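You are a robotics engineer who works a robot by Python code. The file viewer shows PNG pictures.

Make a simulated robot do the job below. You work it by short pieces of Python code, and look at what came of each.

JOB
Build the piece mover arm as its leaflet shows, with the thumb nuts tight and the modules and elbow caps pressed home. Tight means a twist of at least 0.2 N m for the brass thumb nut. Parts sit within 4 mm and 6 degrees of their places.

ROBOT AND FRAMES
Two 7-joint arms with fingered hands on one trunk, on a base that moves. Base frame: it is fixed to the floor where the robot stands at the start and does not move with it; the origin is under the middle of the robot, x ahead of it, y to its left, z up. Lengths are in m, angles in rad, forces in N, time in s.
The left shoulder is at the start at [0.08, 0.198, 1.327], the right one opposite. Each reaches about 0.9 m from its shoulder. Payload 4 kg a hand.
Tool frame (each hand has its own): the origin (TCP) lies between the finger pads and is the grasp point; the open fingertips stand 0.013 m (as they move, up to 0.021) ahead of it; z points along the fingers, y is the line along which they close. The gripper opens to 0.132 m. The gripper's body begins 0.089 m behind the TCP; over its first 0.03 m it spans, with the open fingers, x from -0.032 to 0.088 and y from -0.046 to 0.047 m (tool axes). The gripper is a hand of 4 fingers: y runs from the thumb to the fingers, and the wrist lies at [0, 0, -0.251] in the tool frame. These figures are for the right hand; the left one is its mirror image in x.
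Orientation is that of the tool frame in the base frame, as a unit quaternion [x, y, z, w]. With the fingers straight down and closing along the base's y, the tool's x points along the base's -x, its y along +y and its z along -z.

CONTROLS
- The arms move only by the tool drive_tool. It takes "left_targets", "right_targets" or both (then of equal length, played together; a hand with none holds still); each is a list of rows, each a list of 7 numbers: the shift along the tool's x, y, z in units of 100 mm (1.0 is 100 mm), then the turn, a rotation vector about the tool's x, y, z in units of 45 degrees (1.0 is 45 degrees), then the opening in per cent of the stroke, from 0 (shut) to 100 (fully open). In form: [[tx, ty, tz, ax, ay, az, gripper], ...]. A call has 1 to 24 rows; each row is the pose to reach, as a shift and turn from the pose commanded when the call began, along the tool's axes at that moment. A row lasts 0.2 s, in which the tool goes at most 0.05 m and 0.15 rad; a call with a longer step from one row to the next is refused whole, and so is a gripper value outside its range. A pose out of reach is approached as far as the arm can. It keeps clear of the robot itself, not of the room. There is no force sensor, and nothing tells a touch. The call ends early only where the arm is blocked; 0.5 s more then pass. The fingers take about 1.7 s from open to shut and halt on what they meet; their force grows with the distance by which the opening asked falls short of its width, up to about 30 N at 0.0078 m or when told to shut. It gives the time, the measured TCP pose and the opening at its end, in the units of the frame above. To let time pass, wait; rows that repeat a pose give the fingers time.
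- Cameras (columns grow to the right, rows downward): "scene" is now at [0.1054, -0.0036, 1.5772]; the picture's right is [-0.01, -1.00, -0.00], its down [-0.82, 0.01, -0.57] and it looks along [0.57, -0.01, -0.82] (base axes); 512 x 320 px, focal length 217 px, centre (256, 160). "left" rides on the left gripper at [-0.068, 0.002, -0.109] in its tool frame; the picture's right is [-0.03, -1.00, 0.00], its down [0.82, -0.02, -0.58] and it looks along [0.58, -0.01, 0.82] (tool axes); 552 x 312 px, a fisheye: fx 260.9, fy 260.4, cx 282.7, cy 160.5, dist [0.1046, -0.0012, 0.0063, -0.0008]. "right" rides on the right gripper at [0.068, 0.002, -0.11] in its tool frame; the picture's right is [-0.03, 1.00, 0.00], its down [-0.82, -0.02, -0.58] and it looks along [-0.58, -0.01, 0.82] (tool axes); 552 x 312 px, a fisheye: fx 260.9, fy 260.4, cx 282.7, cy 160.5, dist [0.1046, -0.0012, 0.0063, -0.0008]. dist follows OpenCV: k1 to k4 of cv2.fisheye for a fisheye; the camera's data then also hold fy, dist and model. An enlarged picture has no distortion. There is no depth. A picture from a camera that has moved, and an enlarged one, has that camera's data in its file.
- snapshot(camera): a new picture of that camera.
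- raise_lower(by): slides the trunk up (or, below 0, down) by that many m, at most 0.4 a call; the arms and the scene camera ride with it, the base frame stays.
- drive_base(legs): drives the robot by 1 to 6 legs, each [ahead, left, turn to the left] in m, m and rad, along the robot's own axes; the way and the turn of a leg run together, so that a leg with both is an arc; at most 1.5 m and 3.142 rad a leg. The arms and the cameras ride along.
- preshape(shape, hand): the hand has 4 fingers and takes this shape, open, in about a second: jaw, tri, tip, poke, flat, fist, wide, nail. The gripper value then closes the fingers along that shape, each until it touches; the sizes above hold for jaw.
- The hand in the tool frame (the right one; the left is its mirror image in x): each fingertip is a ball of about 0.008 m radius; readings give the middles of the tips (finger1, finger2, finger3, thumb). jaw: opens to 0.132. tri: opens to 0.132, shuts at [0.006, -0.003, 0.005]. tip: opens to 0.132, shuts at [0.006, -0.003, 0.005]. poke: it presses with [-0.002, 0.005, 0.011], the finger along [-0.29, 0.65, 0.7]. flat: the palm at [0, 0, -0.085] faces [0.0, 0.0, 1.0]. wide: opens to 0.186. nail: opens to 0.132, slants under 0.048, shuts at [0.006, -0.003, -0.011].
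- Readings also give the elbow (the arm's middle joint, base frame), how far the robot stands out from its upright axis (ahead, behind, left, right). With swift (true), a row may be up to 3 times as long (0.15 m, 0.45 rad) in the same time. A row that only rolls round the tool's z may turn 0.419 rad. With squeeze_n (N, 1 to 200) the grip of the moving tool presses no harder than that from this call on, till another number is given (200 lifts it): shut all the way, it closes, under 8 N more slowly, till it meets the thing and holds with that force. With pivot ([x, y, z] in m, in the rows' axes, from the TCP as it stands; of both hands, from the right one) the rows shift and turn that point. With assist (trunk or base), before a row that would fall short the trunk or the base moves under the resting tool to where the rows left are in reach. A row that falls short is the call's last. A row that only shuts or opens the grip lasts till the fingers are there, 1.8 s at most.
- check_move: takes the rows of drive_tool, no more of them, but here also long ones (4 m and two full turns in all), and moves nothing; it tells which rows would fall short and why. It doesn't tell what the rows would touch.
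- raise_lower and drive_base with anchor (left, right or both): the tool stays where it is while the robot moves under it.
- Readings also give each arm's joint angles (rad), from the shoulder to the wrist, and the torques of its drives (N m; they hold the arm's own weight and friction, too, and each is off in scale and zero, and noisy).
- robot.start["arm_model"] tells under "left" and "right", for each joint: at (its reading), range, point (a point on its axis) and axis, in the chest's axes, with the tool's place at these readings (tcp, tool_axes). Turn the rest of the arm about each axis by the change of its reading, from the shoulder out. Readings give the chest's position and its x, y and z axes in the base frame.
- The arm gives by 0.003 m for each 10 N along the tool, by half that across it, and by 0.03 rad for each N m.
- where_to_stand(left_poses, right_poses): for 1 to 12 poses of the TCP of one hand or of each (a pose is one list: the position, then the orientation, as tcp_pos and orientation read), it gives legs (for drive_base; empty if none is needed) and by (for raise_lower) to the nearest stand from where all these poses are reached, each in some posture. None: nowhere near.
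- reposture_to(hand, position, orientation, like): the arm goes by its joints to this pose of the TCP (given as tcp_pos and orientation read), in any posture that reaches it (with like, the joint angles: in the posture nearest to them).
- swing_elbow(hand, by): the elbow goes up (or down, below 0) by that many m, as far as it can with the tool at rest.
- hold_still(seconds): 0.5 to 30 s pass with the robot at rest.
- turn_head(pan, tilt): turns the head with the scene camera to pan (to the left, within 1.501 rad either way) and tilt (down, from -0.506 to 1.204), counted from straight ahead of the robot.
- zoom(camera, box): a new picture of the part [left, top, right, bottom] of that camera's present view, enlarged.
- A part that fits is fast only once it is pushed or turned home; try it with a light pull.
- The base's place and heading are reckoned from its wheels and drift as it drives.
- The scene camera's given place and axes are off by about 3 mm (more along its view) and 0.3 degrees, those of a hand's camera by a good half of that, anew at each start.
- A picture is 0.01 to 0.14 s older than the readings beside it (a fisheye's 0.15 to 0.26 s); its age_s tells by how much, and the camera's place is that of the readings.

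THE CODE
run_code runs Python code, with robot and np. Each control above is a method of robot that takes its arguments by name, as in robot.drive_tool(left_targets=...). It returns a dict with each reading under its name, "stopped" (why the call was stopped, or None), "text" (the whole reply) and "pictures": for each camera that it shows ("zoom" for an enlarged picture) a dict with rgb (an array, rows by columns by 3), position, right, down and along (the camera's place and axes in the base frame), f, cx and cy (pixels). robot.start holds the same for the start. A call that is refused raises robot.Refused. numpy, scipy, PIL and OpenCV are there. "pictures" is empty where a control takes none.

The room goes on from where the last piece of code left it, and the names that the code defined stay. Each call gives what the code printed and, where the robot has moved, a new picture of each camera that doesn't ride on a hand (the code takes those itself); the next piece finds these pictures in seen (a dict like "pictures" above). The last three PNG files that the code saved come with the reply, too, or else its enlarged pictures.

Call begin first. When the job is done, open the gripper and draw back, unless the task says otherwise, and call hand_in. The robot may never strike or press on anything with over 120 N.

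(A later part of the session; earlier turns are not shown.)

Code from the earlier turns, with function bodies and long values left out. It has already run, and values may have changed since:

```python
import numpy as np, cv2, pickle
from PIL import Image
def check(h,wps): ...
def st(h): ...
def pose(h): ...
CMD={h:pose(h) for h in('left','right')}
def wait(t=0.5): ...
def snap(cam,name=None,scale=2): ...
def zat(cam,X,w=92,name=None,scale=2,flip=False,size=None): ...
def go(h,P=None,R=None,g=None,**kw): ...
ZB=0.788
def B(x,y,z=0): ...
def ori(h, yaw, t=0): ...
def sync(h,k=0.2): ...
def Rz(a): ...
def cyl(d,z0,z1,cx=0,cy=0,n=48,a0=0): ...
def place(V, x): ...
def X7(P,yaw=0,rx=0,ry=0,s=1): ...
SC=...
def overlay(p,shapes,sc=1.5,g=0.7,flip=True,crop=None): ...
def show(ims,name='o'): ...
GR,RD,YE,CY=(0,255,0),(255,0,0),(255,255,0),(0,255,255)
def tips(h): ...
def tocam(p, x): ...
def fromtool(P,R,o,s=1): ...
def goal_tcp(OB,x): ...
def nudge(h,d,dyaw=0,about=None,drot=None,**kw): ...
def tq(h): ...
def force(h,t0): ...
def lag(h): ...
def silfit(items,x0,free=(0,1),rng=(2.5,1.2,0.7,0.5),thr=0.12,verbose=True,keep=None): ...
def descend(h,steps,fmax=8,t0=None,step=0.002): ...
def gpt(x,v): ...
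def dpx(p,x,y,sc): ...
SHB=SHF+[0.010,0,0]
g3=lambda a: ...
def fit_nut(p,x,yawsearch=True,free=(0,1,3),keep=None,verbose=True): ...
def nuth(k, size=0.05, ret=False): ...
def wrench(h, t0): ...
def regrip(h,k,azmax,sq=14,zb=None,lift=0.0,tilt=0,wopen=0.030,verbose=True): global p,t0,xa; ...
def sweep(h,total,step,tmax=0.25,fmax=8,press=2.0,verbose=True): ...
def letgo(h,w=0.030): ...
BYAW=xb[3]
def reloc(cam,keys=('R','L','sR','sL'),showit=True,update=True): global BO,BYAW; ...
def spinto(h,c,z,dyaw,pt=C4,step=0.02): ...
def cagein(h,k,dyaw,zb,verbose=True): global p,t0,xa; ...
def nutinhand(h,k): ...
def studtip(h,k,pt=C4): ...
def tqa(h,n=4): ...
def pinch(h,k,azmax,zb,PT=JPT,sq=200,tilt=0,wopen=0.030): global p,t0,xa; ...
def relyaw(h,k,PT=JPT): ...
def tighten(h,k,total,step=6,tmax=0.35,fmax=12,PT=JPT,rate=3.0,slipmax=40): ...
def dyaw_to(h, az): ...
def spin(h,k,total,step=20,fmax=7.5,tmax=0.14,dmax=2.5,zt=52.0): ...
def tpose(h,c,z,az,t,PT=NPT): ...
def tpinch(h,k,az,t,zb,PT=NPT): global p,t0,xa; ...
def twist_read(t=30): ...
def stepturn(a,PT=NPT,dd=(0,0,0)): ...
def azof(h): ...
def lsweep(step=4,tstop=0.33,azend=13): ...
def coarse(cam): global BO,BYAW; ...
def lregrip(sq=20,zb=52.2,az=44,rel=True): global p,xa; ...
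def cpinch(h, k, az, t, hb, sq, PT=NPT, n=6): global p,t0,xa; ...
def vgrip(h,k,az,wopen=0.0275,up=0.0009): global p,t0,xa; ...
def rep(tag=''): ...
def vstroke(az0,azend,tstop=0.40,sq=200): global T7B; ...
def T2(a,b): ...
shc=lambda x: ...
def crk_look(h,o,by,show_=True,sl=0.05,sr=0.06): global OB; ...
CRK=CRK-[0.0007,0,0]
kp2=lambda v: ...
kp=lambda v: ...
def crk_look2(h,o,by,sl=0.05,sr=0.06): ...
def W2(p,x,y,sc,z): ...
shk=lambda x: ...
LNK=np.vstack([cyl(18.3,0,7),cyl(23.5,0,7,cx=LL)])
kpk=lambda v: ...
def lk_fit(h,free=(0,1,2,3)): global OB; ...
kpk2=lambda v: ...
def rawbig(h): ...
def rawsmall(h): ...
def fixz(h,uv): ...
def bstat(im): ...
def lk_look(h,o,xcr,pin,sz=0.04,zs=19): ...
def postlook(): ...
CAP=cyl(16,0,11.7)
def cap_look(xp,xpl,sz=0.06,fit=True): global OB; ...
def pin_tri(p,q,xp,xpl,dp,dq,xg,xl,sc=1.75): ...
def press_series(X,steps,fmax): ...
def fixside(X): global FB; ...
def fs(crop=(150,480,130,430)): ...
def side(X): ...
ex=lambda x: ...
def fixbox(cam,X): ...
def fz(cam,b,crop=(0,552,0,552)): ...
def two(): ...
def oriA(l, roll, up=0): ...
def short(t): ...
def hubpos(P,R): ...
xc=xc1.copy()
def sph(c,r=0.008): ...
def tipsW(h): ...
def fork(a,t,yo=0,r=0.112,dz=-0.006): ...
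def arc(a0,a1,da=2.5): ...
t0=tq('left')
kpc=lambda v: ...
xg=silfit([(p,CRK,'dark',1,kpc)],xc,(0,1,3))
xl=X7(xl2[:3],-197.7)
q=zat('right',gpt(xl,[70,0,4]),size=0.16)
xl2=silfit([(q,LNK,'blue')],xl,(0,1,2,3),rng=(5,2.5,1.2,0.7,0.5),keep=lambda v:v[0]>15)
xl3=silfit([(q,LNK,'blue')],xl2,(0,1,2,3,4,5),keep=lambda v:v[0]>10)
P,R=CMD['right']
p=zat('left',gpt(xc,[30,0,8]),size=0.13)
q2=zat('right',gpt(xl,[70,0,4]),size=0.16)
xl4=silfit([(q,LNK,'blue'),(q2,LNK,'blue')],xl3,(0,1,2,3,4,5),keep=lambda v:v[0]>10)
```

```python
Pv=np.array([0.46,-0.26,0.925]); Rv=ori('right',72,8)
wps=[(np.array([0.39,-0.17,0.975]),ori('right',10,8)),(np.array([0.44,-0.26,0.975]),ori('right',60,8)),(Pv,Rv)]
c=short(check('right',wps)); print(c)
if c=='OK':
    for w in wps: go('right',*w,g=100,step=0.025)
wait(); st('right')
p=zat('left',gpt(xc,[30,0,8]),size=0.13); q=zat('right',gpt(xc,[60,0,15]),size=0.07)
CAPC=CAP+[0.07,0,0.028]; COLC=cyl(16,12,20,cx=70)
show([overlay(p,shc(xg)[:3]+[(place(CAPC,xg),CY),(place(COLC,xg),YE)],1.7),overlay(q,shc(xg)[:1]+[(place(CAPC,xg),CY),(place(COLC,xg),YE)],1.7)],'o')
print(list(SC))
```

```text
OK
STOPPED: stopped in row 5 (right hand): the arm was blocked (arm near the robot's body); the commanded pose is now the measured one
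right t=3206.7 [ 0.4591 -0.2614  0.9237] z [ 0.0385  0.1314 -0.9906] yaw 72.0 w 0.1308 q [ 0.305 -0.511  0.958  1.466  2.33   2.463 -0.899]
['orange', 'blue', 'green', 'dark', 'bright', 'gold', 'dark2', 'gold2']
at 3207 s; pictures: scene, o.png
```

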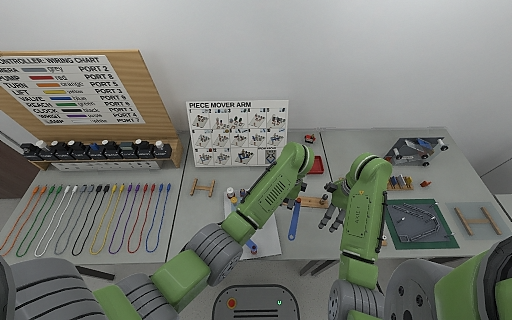

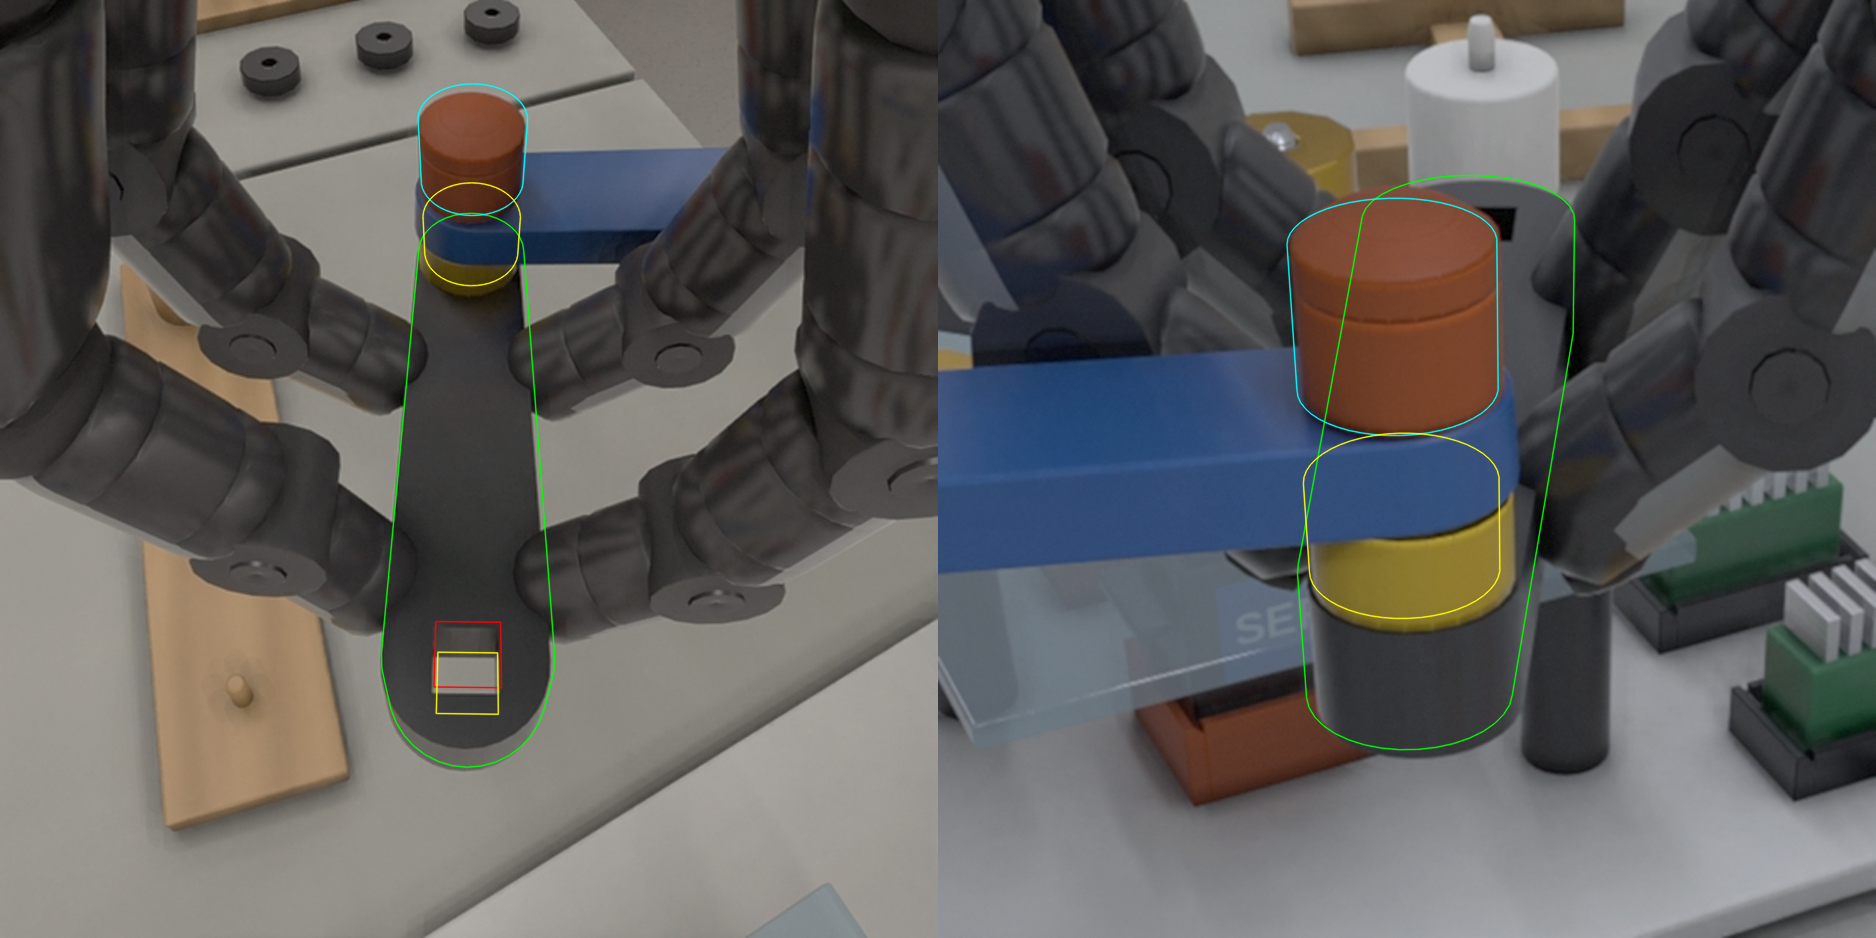

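```python
COLC=cyl(17,12,20,cx=70)
items=[(q,CAPC,'orange',1,lambda v:abs(v[1])>6 or v[2]<29),(q,COLC,'gold',1,lambda v:v[2]<18),(q,CRK,'dark',1,lambda v:v[0]>66 and v[2]<1),
       (p,CAPC,'orange',1,lambda v:abs(v[1])>6 or v[2]<29),(p,COLC,'gold',1,lambda v:v[2]<13),(p,CRK,'dark',1,kpc)]
xa=silfit(items,xg,(0,1,2,3,4,5),rng=(1.5,1,0.7,0.5))
xb=silfit(items[:3],xa,(0,1,2,4,5),rng=(1,0.7,0.5))
def rp(x): 
    v=Rz(-x[3]).apply([x[4],x[5],0]); return 'roll %.1f pitch %.1f'%(v[0],v[1])
print(rp(xg),rp(xa),rp(xb))
# hole corners (top face) in the left picture
obs=[(v,dpx(p,x,y,1.7)) for v,(x,y) in [((4.2,4.2,12),(435,627)),((4.2,-4.2,12),(500,628)),((-4.2,4.2,12),(433,693)),((-4.2,-4.2,12),(500,694))]]
show([overlay(p,shc(xa)[:3]+[(place(CAPC,xa),CY),(place(COLC,xa),YE)],1.7),overlay(q,shc(xa)[:1]+[(place(CAPC,xa),CY),(place(COLC,xa),YE)],1.7)],'o')
print(pose('left')[1].apply([0,0,1]))
```

```text
fit [510.  -93.1 889. ] ang [-112.2   -4.2    0.9] s 1.000 d [-0.  -1.2 -3.8] n 174/276 med 0.09
fit [509.3 -95.2 892.1] ang [-112.2   -3.     0.7] s 1.000 d [-0.7 -2.   3.1] n 87/138 med 0.12
roll -0.4 pitch -1.6 roll 0.7 pitch -4.2 roll 0.5 pitch -3.1
[-0.013  -0.0182 -0.9997]
at 3207 s; pictures: o.png
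```

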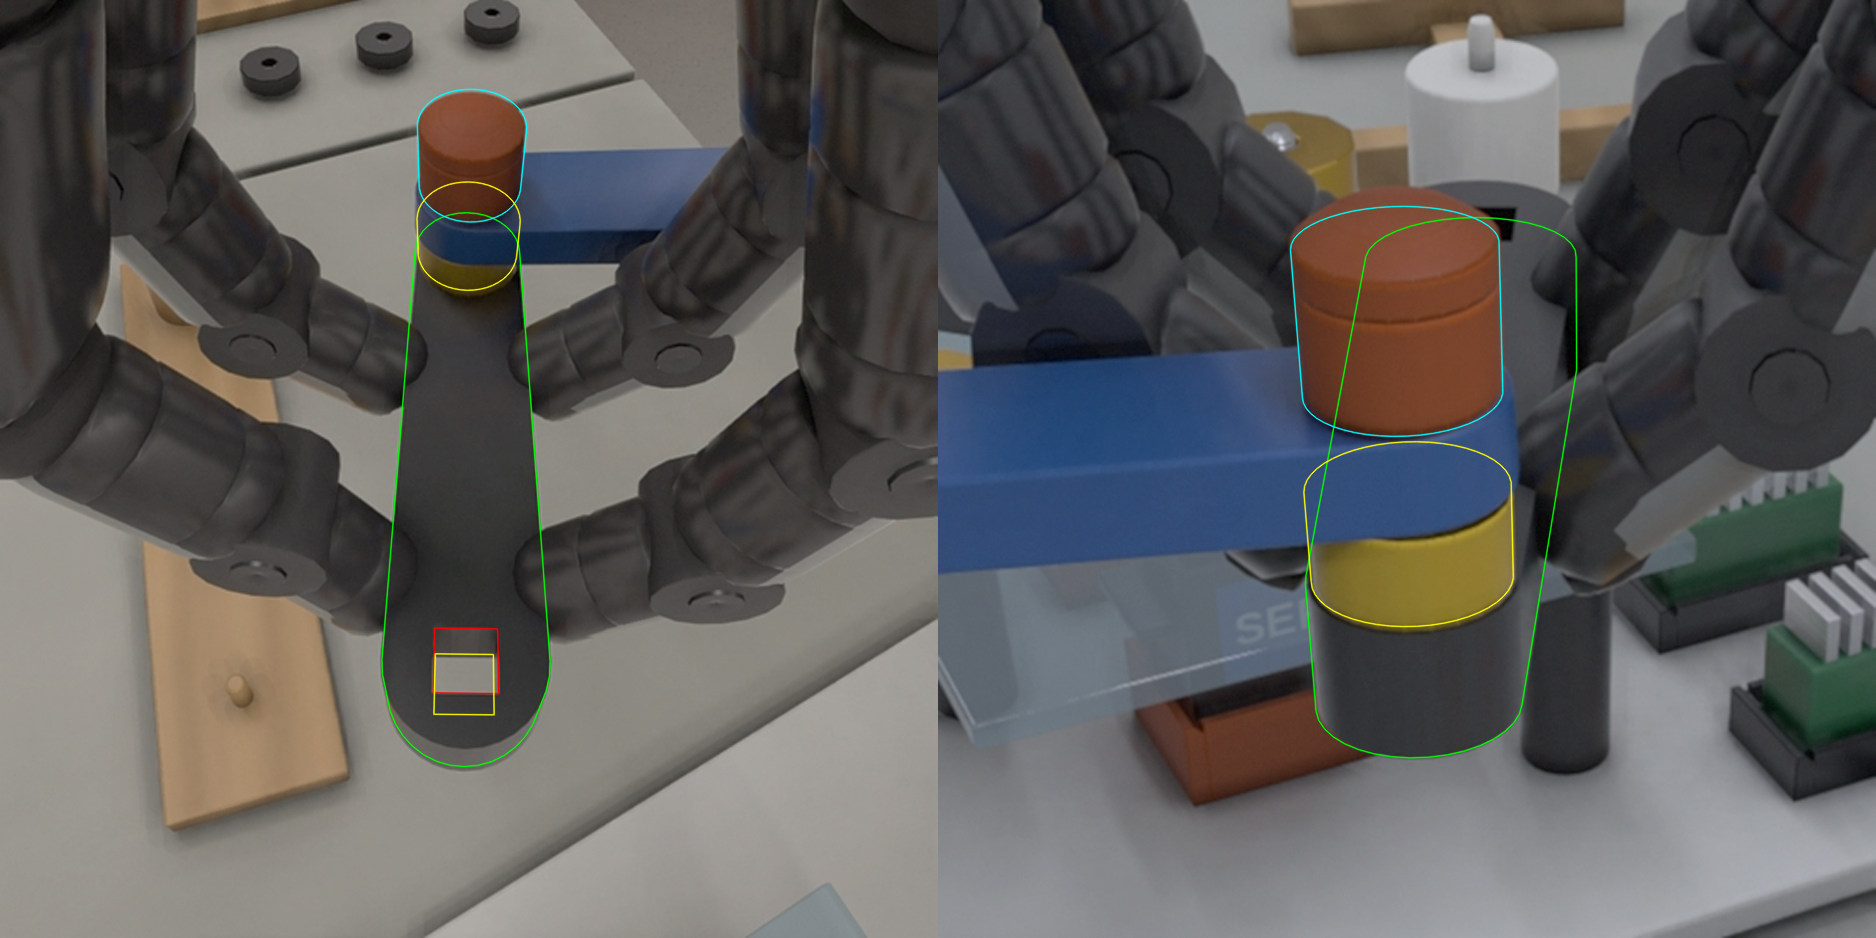

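```python
def setrp(x,r,pt):
    x=x.copy(); x[4:6]=Rz(x[3]).apply([r,pt,0])[:2]; return x
xa=setrp(xg,0.7,-1.6)
xa=silfit(items+[(q,CRK,'dark',1,lambda v:v[0]<-9 and v[2]>11)],xa,(0,1,2,3),rng=(1.5,1,0.7,0.5))
ph=zat('left',gpt(xa,[0,0,8]),size=0.04)
show([overlay(ph,shc(xa)[:3],1.7),overlay(q,shc(xa)[:1]+[(place(CAPC,xa),CY),(place(COLC,xa),YE)],1.7)],'o')
```

```text
fit [510.7 -91.9 891.7] ang [-112.4   -1.7   -0. ] s 1.000 d [ 0.7  0.  -1.1] n 151/296 med 0.14
at 3207 s; pictures: o.png
```

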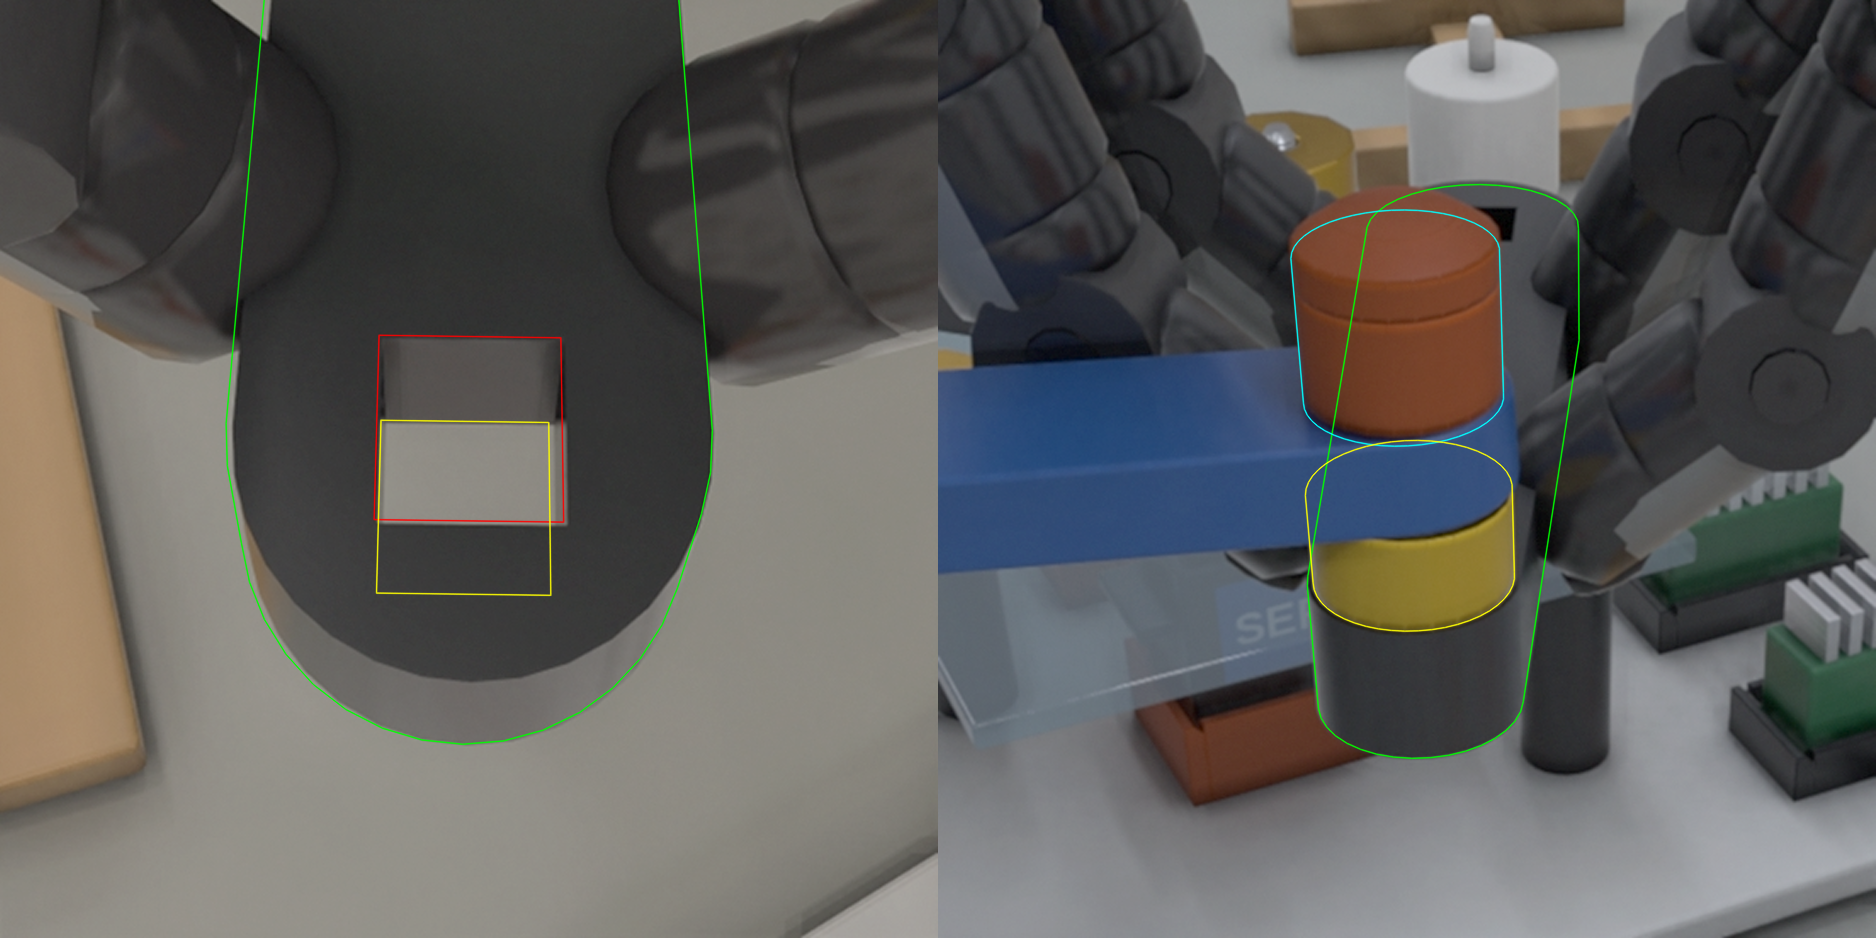

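```python
h='left'
xa[:3]=gpt(xa,[-0.1,-0.15,0]); OB=tocam(ph,xa); OBR=OB; print((OB[0]*1000).round(1))
xt=X7(B(0,-30,57.2+25),-135+BYAW); Pt,Rt=goal_tcp(OB,xt); print(Pt)
c=short(check(h,[(Pt+[0,0,0.025],Rt),(Pt,Rt)])); print(c)
if c=='OK':
    go(h,Pt+[0,0,0.025],Rt,step=0.008,astep=0.03); go(h,Pt,Rt,step=0.005); wait(); sync(h,0.0); print(lag(h)); st(h)
Pv=np.array([0.53,-0.155,0.875]); Rv=ori('right',104,5)
wps=[(np.array([0.47,-0.2,0.93]),ori('right',85,5)),(Pv+[0,0,0.04],Rv),(Pv,Rv)]; print(short(check('right',wps)))
p=snap('left'); q=snap('right')
show([overlay(p,[],1.7),overlay(q,[],1.7)],'o')
```

```text
[-31.3   1.   13.3]
[ 0.4786 -0.0355  0.8833]
OK
[0.4807 0.2653 2.9054]
left t=3211.2 [ 0.479  -0.0352  0.8862] z [-0.0068  0.0188 -0.9998] yaw 50.7 w 0.0119 q [-0.614 -0.182  0.908  1.023  2.354  2.201 -0.852]
OK
at 3211 s; pictures: scene, o.png
```

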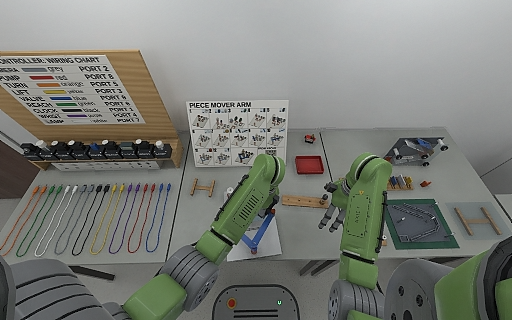

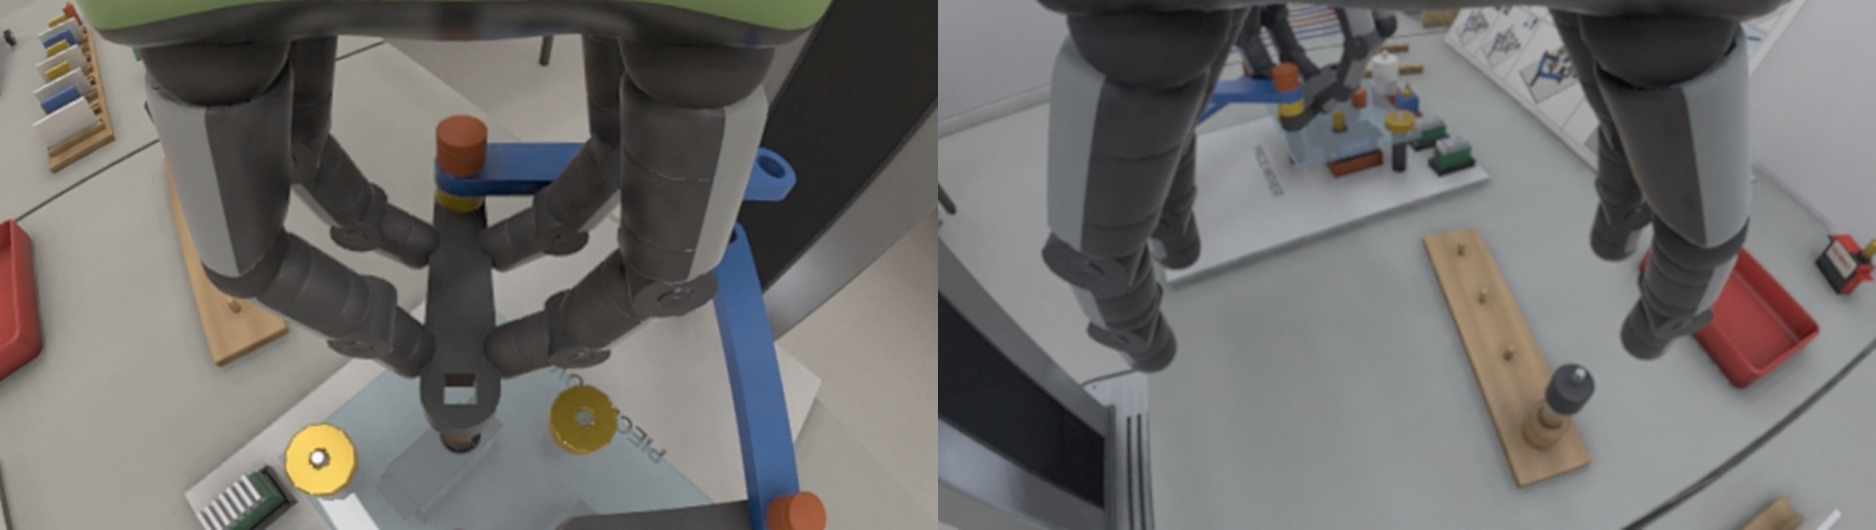

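```python
sync('left',1.0); sync('right',0.5)
Pv=np.array([0.535,-0.172,0.87]); Rv=ori('right',104,8)
wps=[(np.array([0.48,-0.22,0.935]),ori('right',85,8)),(Pv+[0,0,0.045],Rv),(Pv,Rv)]; c=short(check('right',wps)); print(c)
if c=='OK':
    for w in wps: go('right',*w,step=0.015,astep=0.08)
wait(); st('right'); print(lag('left'))
xg,pl,pr=crk_look2('left','right',-30,sl=0.07,sr=0.09)
```

```text
OK
right t=3215.8 [ 0.5366 -0.1721  0.8695] z [-0.0342  0.1375 -0.9899] yaw 103.7 w 0.1308 q [ 0.026 -0.168  0.757  1.155  2.487  2.225 -1.031]
[ 0.2561 -0.2538 -0.2   ]
hole in board [  0.9 -30.1  85. ] az -135.0 tilt [ 0.2 -0. ] OB [-31.3   1.   13.3]
at 3216 s; pictures: scene, o.png
```

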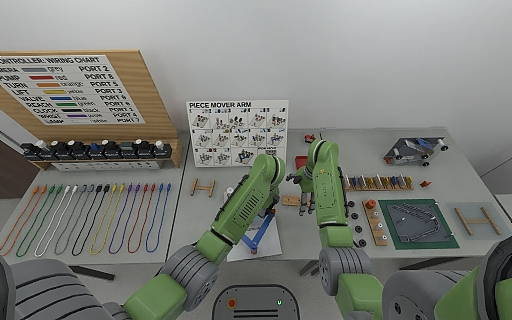

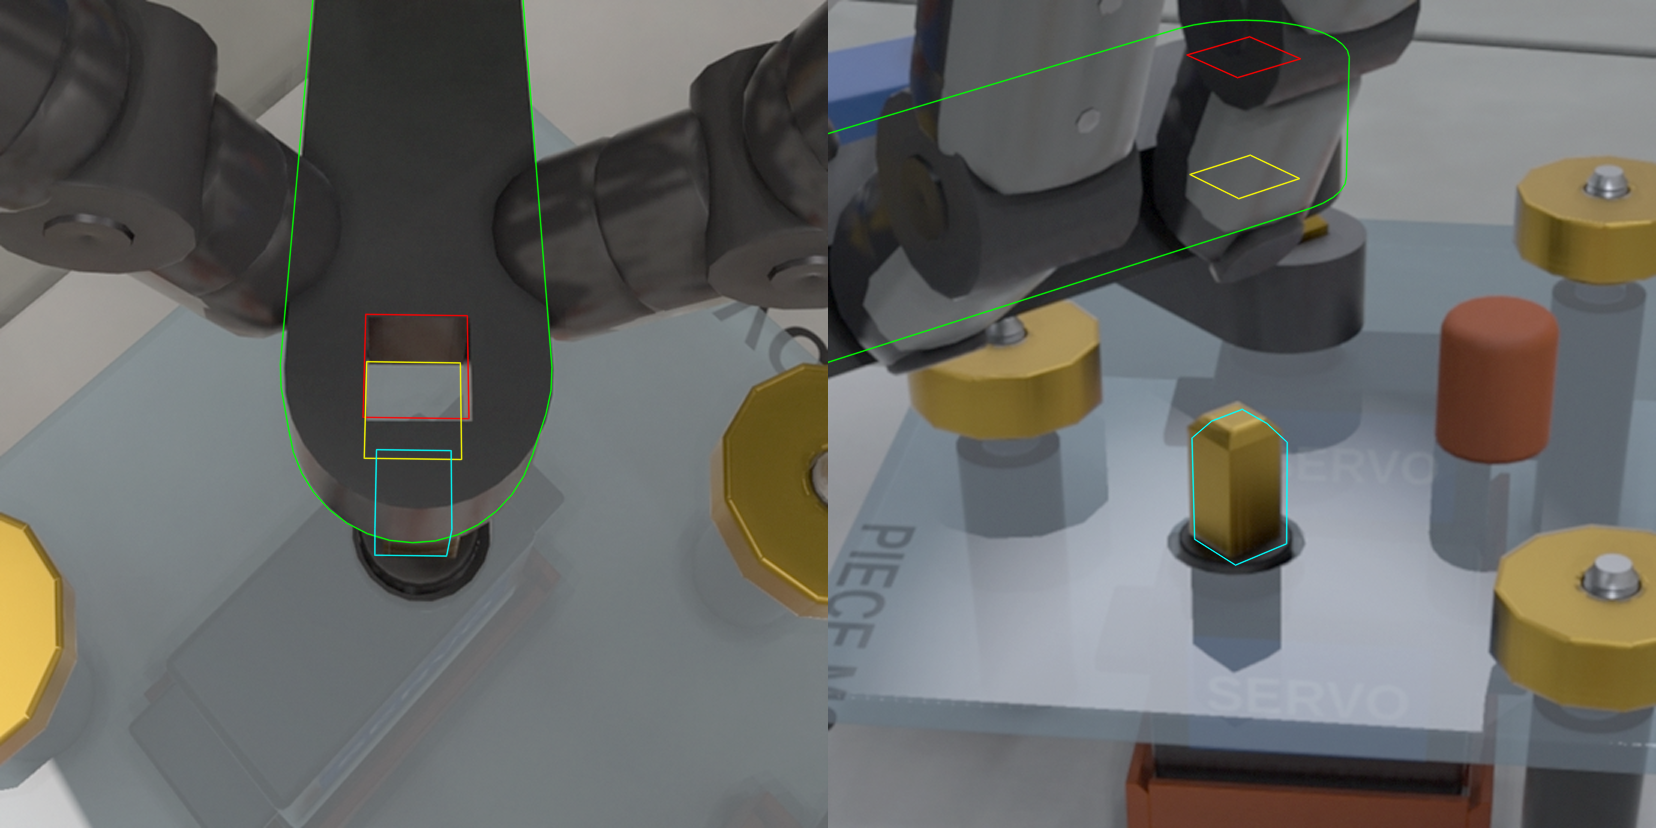

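```python
xt=X7(B(0,-30,57.2+10),-135+BYAW); xt2=xt.copy(); xt2[:3]=gpt(xt,[18,0,0])
go(h,*goal_tcp(OB,xt2),step=0.005); wait()
pl=zat('left',B(0,-30,52),size=0.04); pr=zat('right',B(0,-30,52),size=0.05)
SH0=SHB.copy(); xsR=X7(B(0,-30,0),BYAW)
print((SH0*1000).round(1))
show([overlay(pl,[(place(SH0,xsR),CY)],1.7),overlay(pr,[(place(SH0,xsR),CY)],1.7)],'o')
```

```text
[[ 5.7  0.  42. ]
 [ 0.   5.7 42. ]
 [-5.7  0.  42. ]
 [ 0.  -5.7 42. ]
 [ 5.7  0.  55. ]
 [ 0.   5.7 55. ]
 [-5.7  0.  55. ]
 [ 0.  -5.7 55. ]
 [ 3.3  0.  57.1]
 [ 0.   3.3 57.1]
 [-3.3  0.  57.1]
 [ 0.  -3.3 57.1]
 [ 3.3  0.  57.2]
 [ 0.   3.3 57.2]
 [-3.3  0.  57.2]
 [ 0.  -3.3 57.2]]
at 3218 s; pictures: scene, o.png
```

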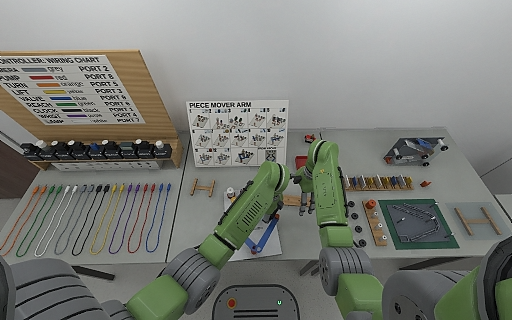

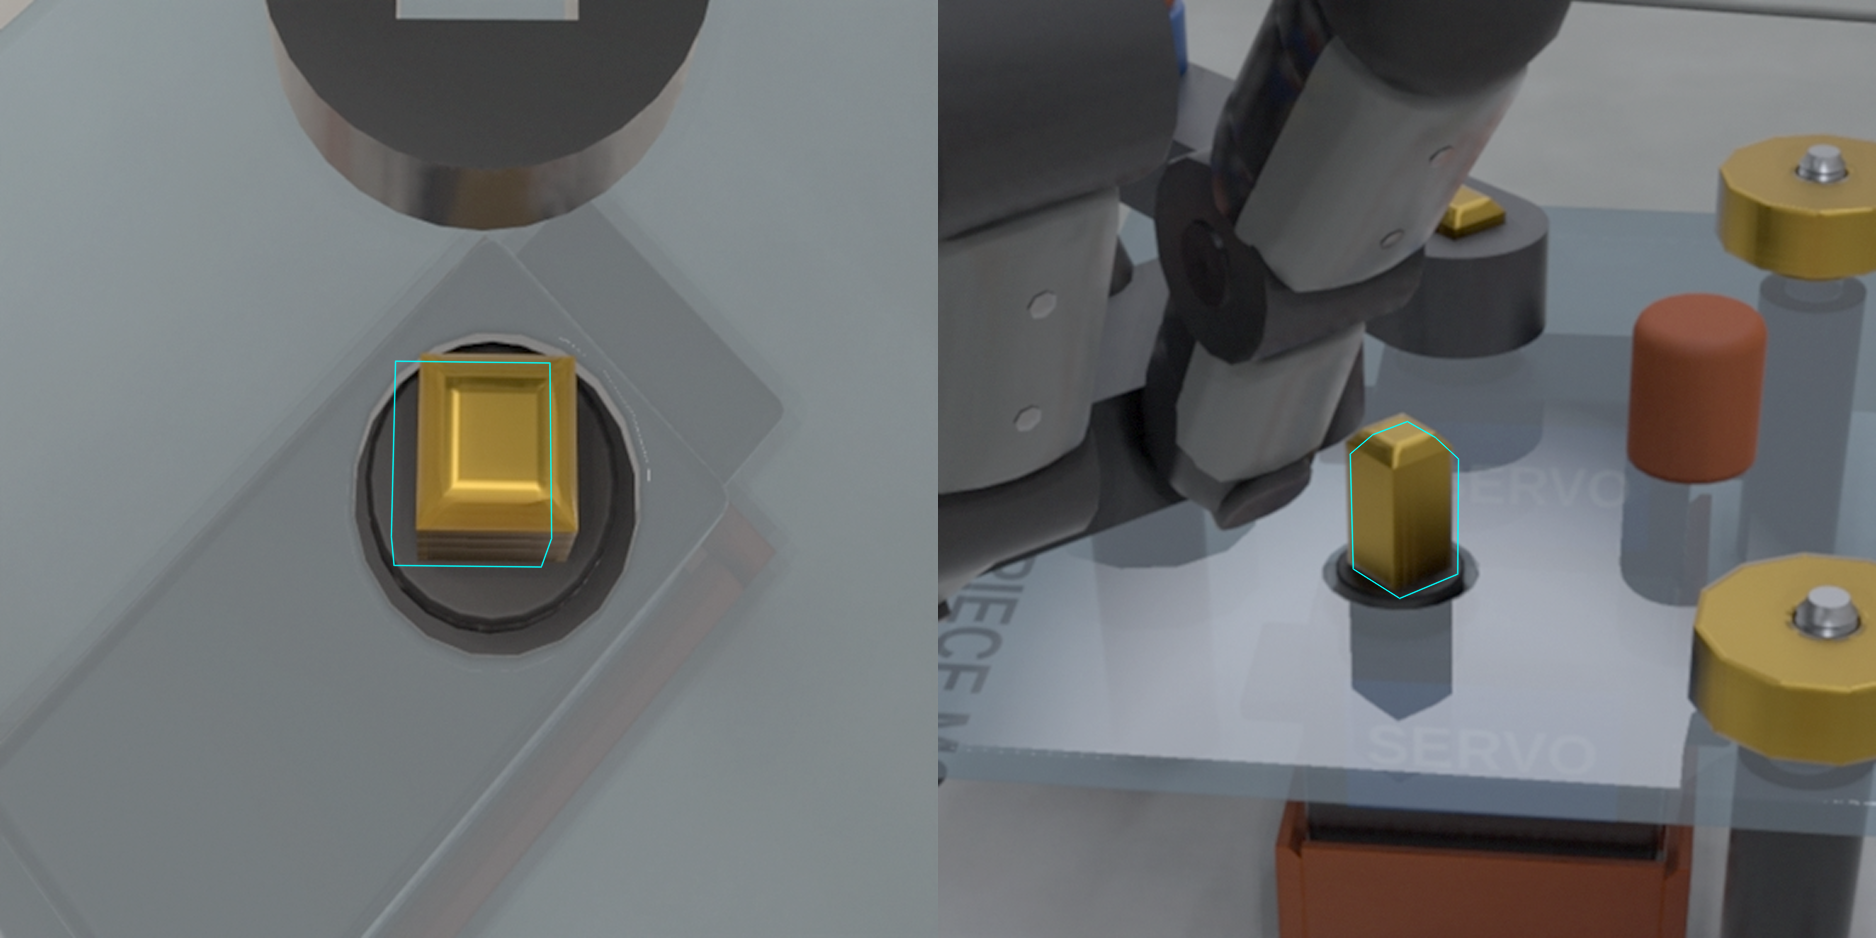

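```python
xS=X7(B(0,-30,0),-135+BYAW); xS[:3]=gpt(xS,[0.35,-1.27,0])
def xtz(z): 
    x=xS.copy(); x[2]=ZB+z/1000; return x
def shl(): return [(place(SH0,X7(xS[:3],BYAW)),CY)]
def look3(sl=0.04,sr=0.06):
    xg=fromtool(*pose(h),OB); pl=zat(h,gpt(xg,[0,0,3]),size=sl); pr=zat('right',B(0,-30,52),size=sr); xg=fromtool(pl['P'],pl['R'],OB)
    d=Rz(-xS[3]).apply(xg[:3]-xS[:3])*1000; print('hole-shaft',d.round(1),'daz %.1f'%(xg[3]-xS[3]),rp(xg))
    show([overlay(pl,shc(xg)[:3]+shl(),1.7),overlay(pr,shc(xg)[:3],1.7)],'o'); return xg,pl,pr
go(h,*goal_tcp(OB,xtz(66)),step=0.004); go(h,*goal_tcp(OB,xtz(60)),step=0.002); wait()
xg,pl,pr=look3()
```

```text
hole-shaft [-0.1  0.7 60.1] daz -0.0 roll 0.1 pitch -0.2
at 3221 s; pictures: scene, o.png
```

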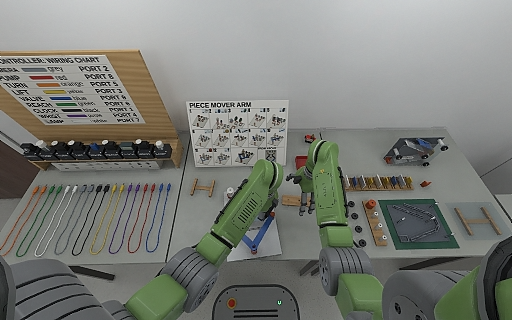

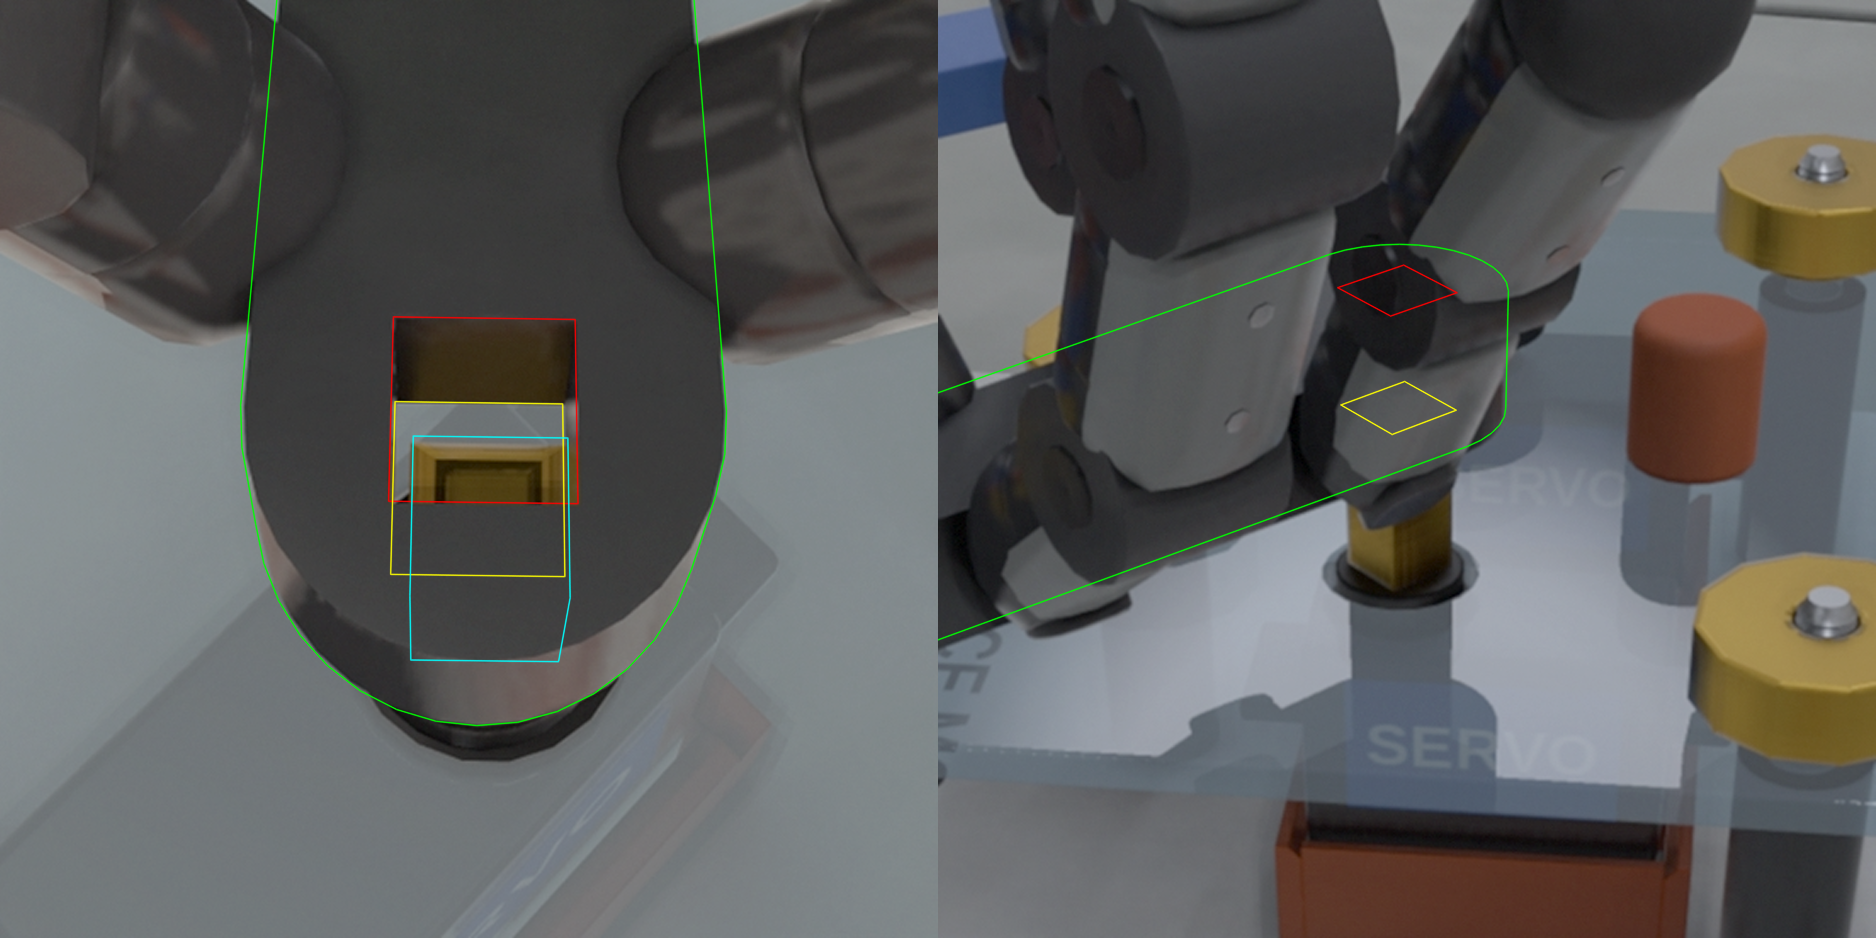

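```python
nudge(h,Rz(xS[3]).apply([-0.0002,-0.0007,0]),step=0.002); wait(); t0=tq(h)
descend(h,[-0.002,-0.002,-0.002,-0.002],fmax=3,t0=t0)
xg,pl,pr=look3()
p=snap('left'); Image.fromarray(overlay(p,[],2)).save('l.png')
```

```text
z 70.5 lag [-0.5  0.7 -0.6] F [-0.1 -0.  -0.6]
z 69.0 lag [-0.2  0.3 -0.1] F [-1.1 -0.6 -0.8]
z 66.8 lag [ 0.3  0.  -0.3] F [-0.9 -0.8 -0.3]
z 65.0 lag [-0.2  0.7 -0.1] F [-0.6  0.5  0.2]
hole-shaft [ 0.1 -0.9 51.6] daz -0.0 roll 0.1 pitch -0.2
at 3225 s; pictures: scene, o.png, l.png
```

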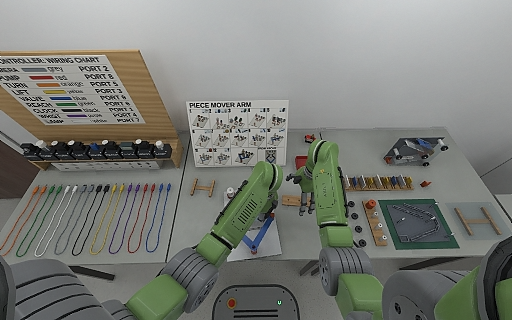

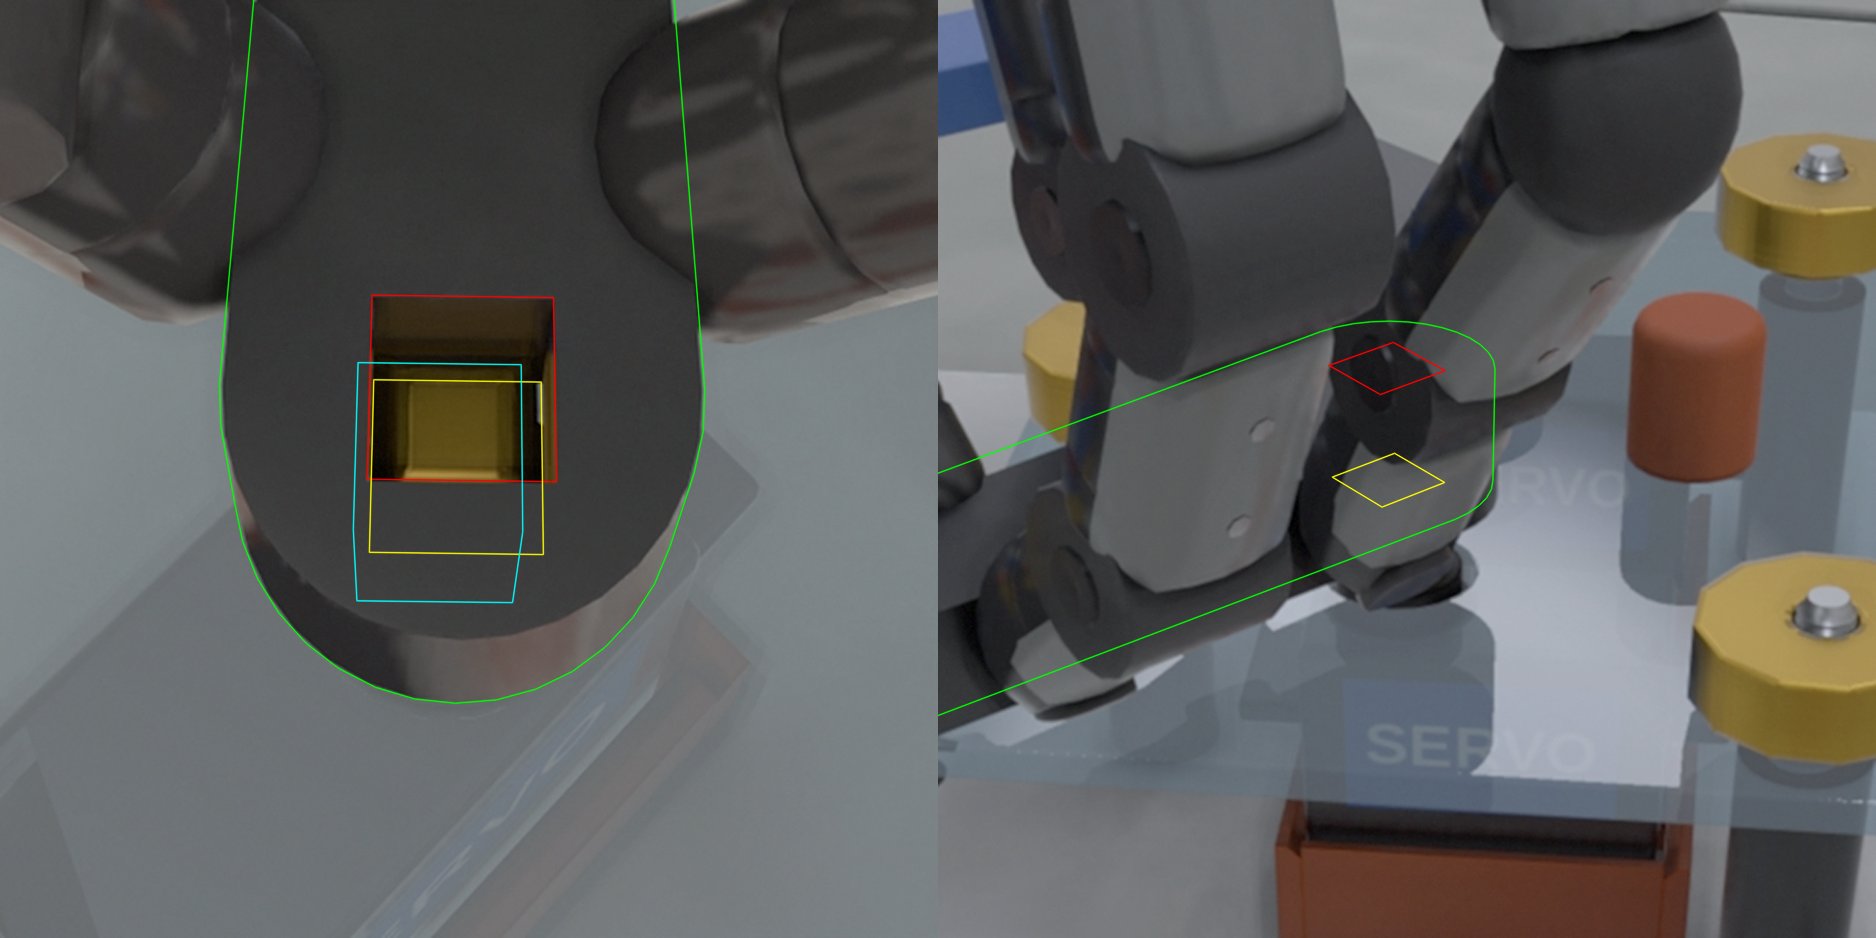

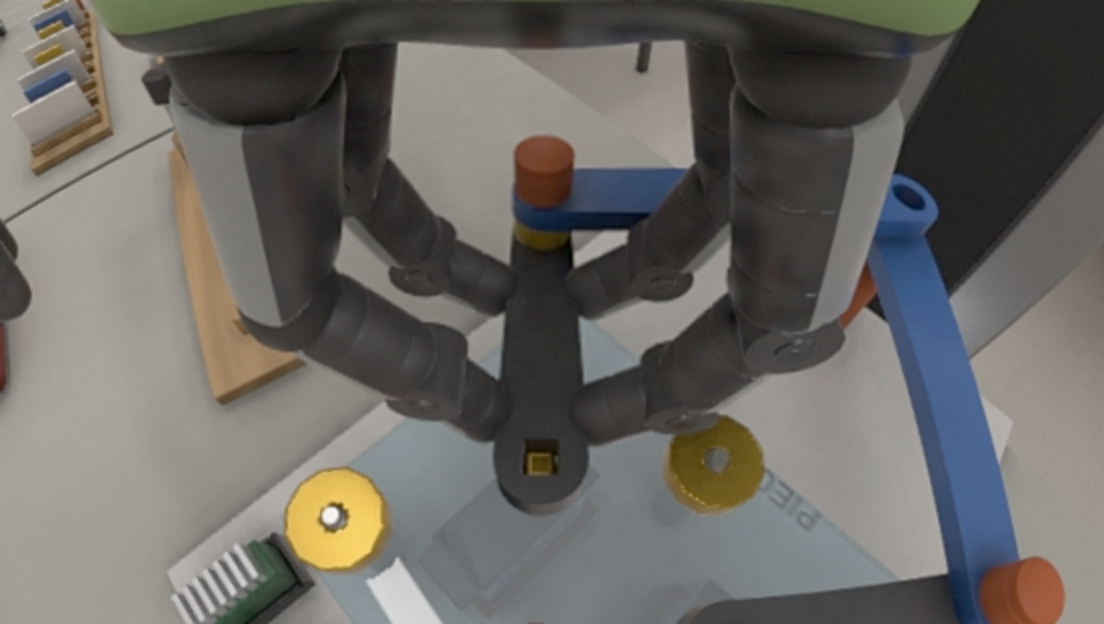

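```python
descend(h,[-0.002,-0.002,-0.002,-0.0015,-0.001,-0.001,-0.001,-0.001],fmax=3,t0=t0)
xg,pl,pr=look3()
ims=postlook(); show(ims,'l')
```

```text
z 61.0 lag [-0.2  0.4 -2.1] F [-0.8  0.5 -0.3]
z 59.0 lag [ 0.5 -0.  -2.1] F [-2.6 -0.4 -1.8]
z 58.3 lag [ 0.1 -0.8 -0.8] F [-1.6  0.4 -1.2]
z 57.4 lag [-0.9  0.2 -0.2] F [ 0.1 -0.4 -0.8]
z 57.0 lag [-0.8 -0.3  0.4] F [-0.6 -0.3 -1.9]
z 56.9 lag [-0.7  0.1  1.3] F [ 0.2 -0.  -5.1]
hole-shaft [ 0.6 -0.2 43.2] daz 0.0 roll 0.1 pitch -0.4
at 3231 s; pictures: scene, o.png, l.png
```

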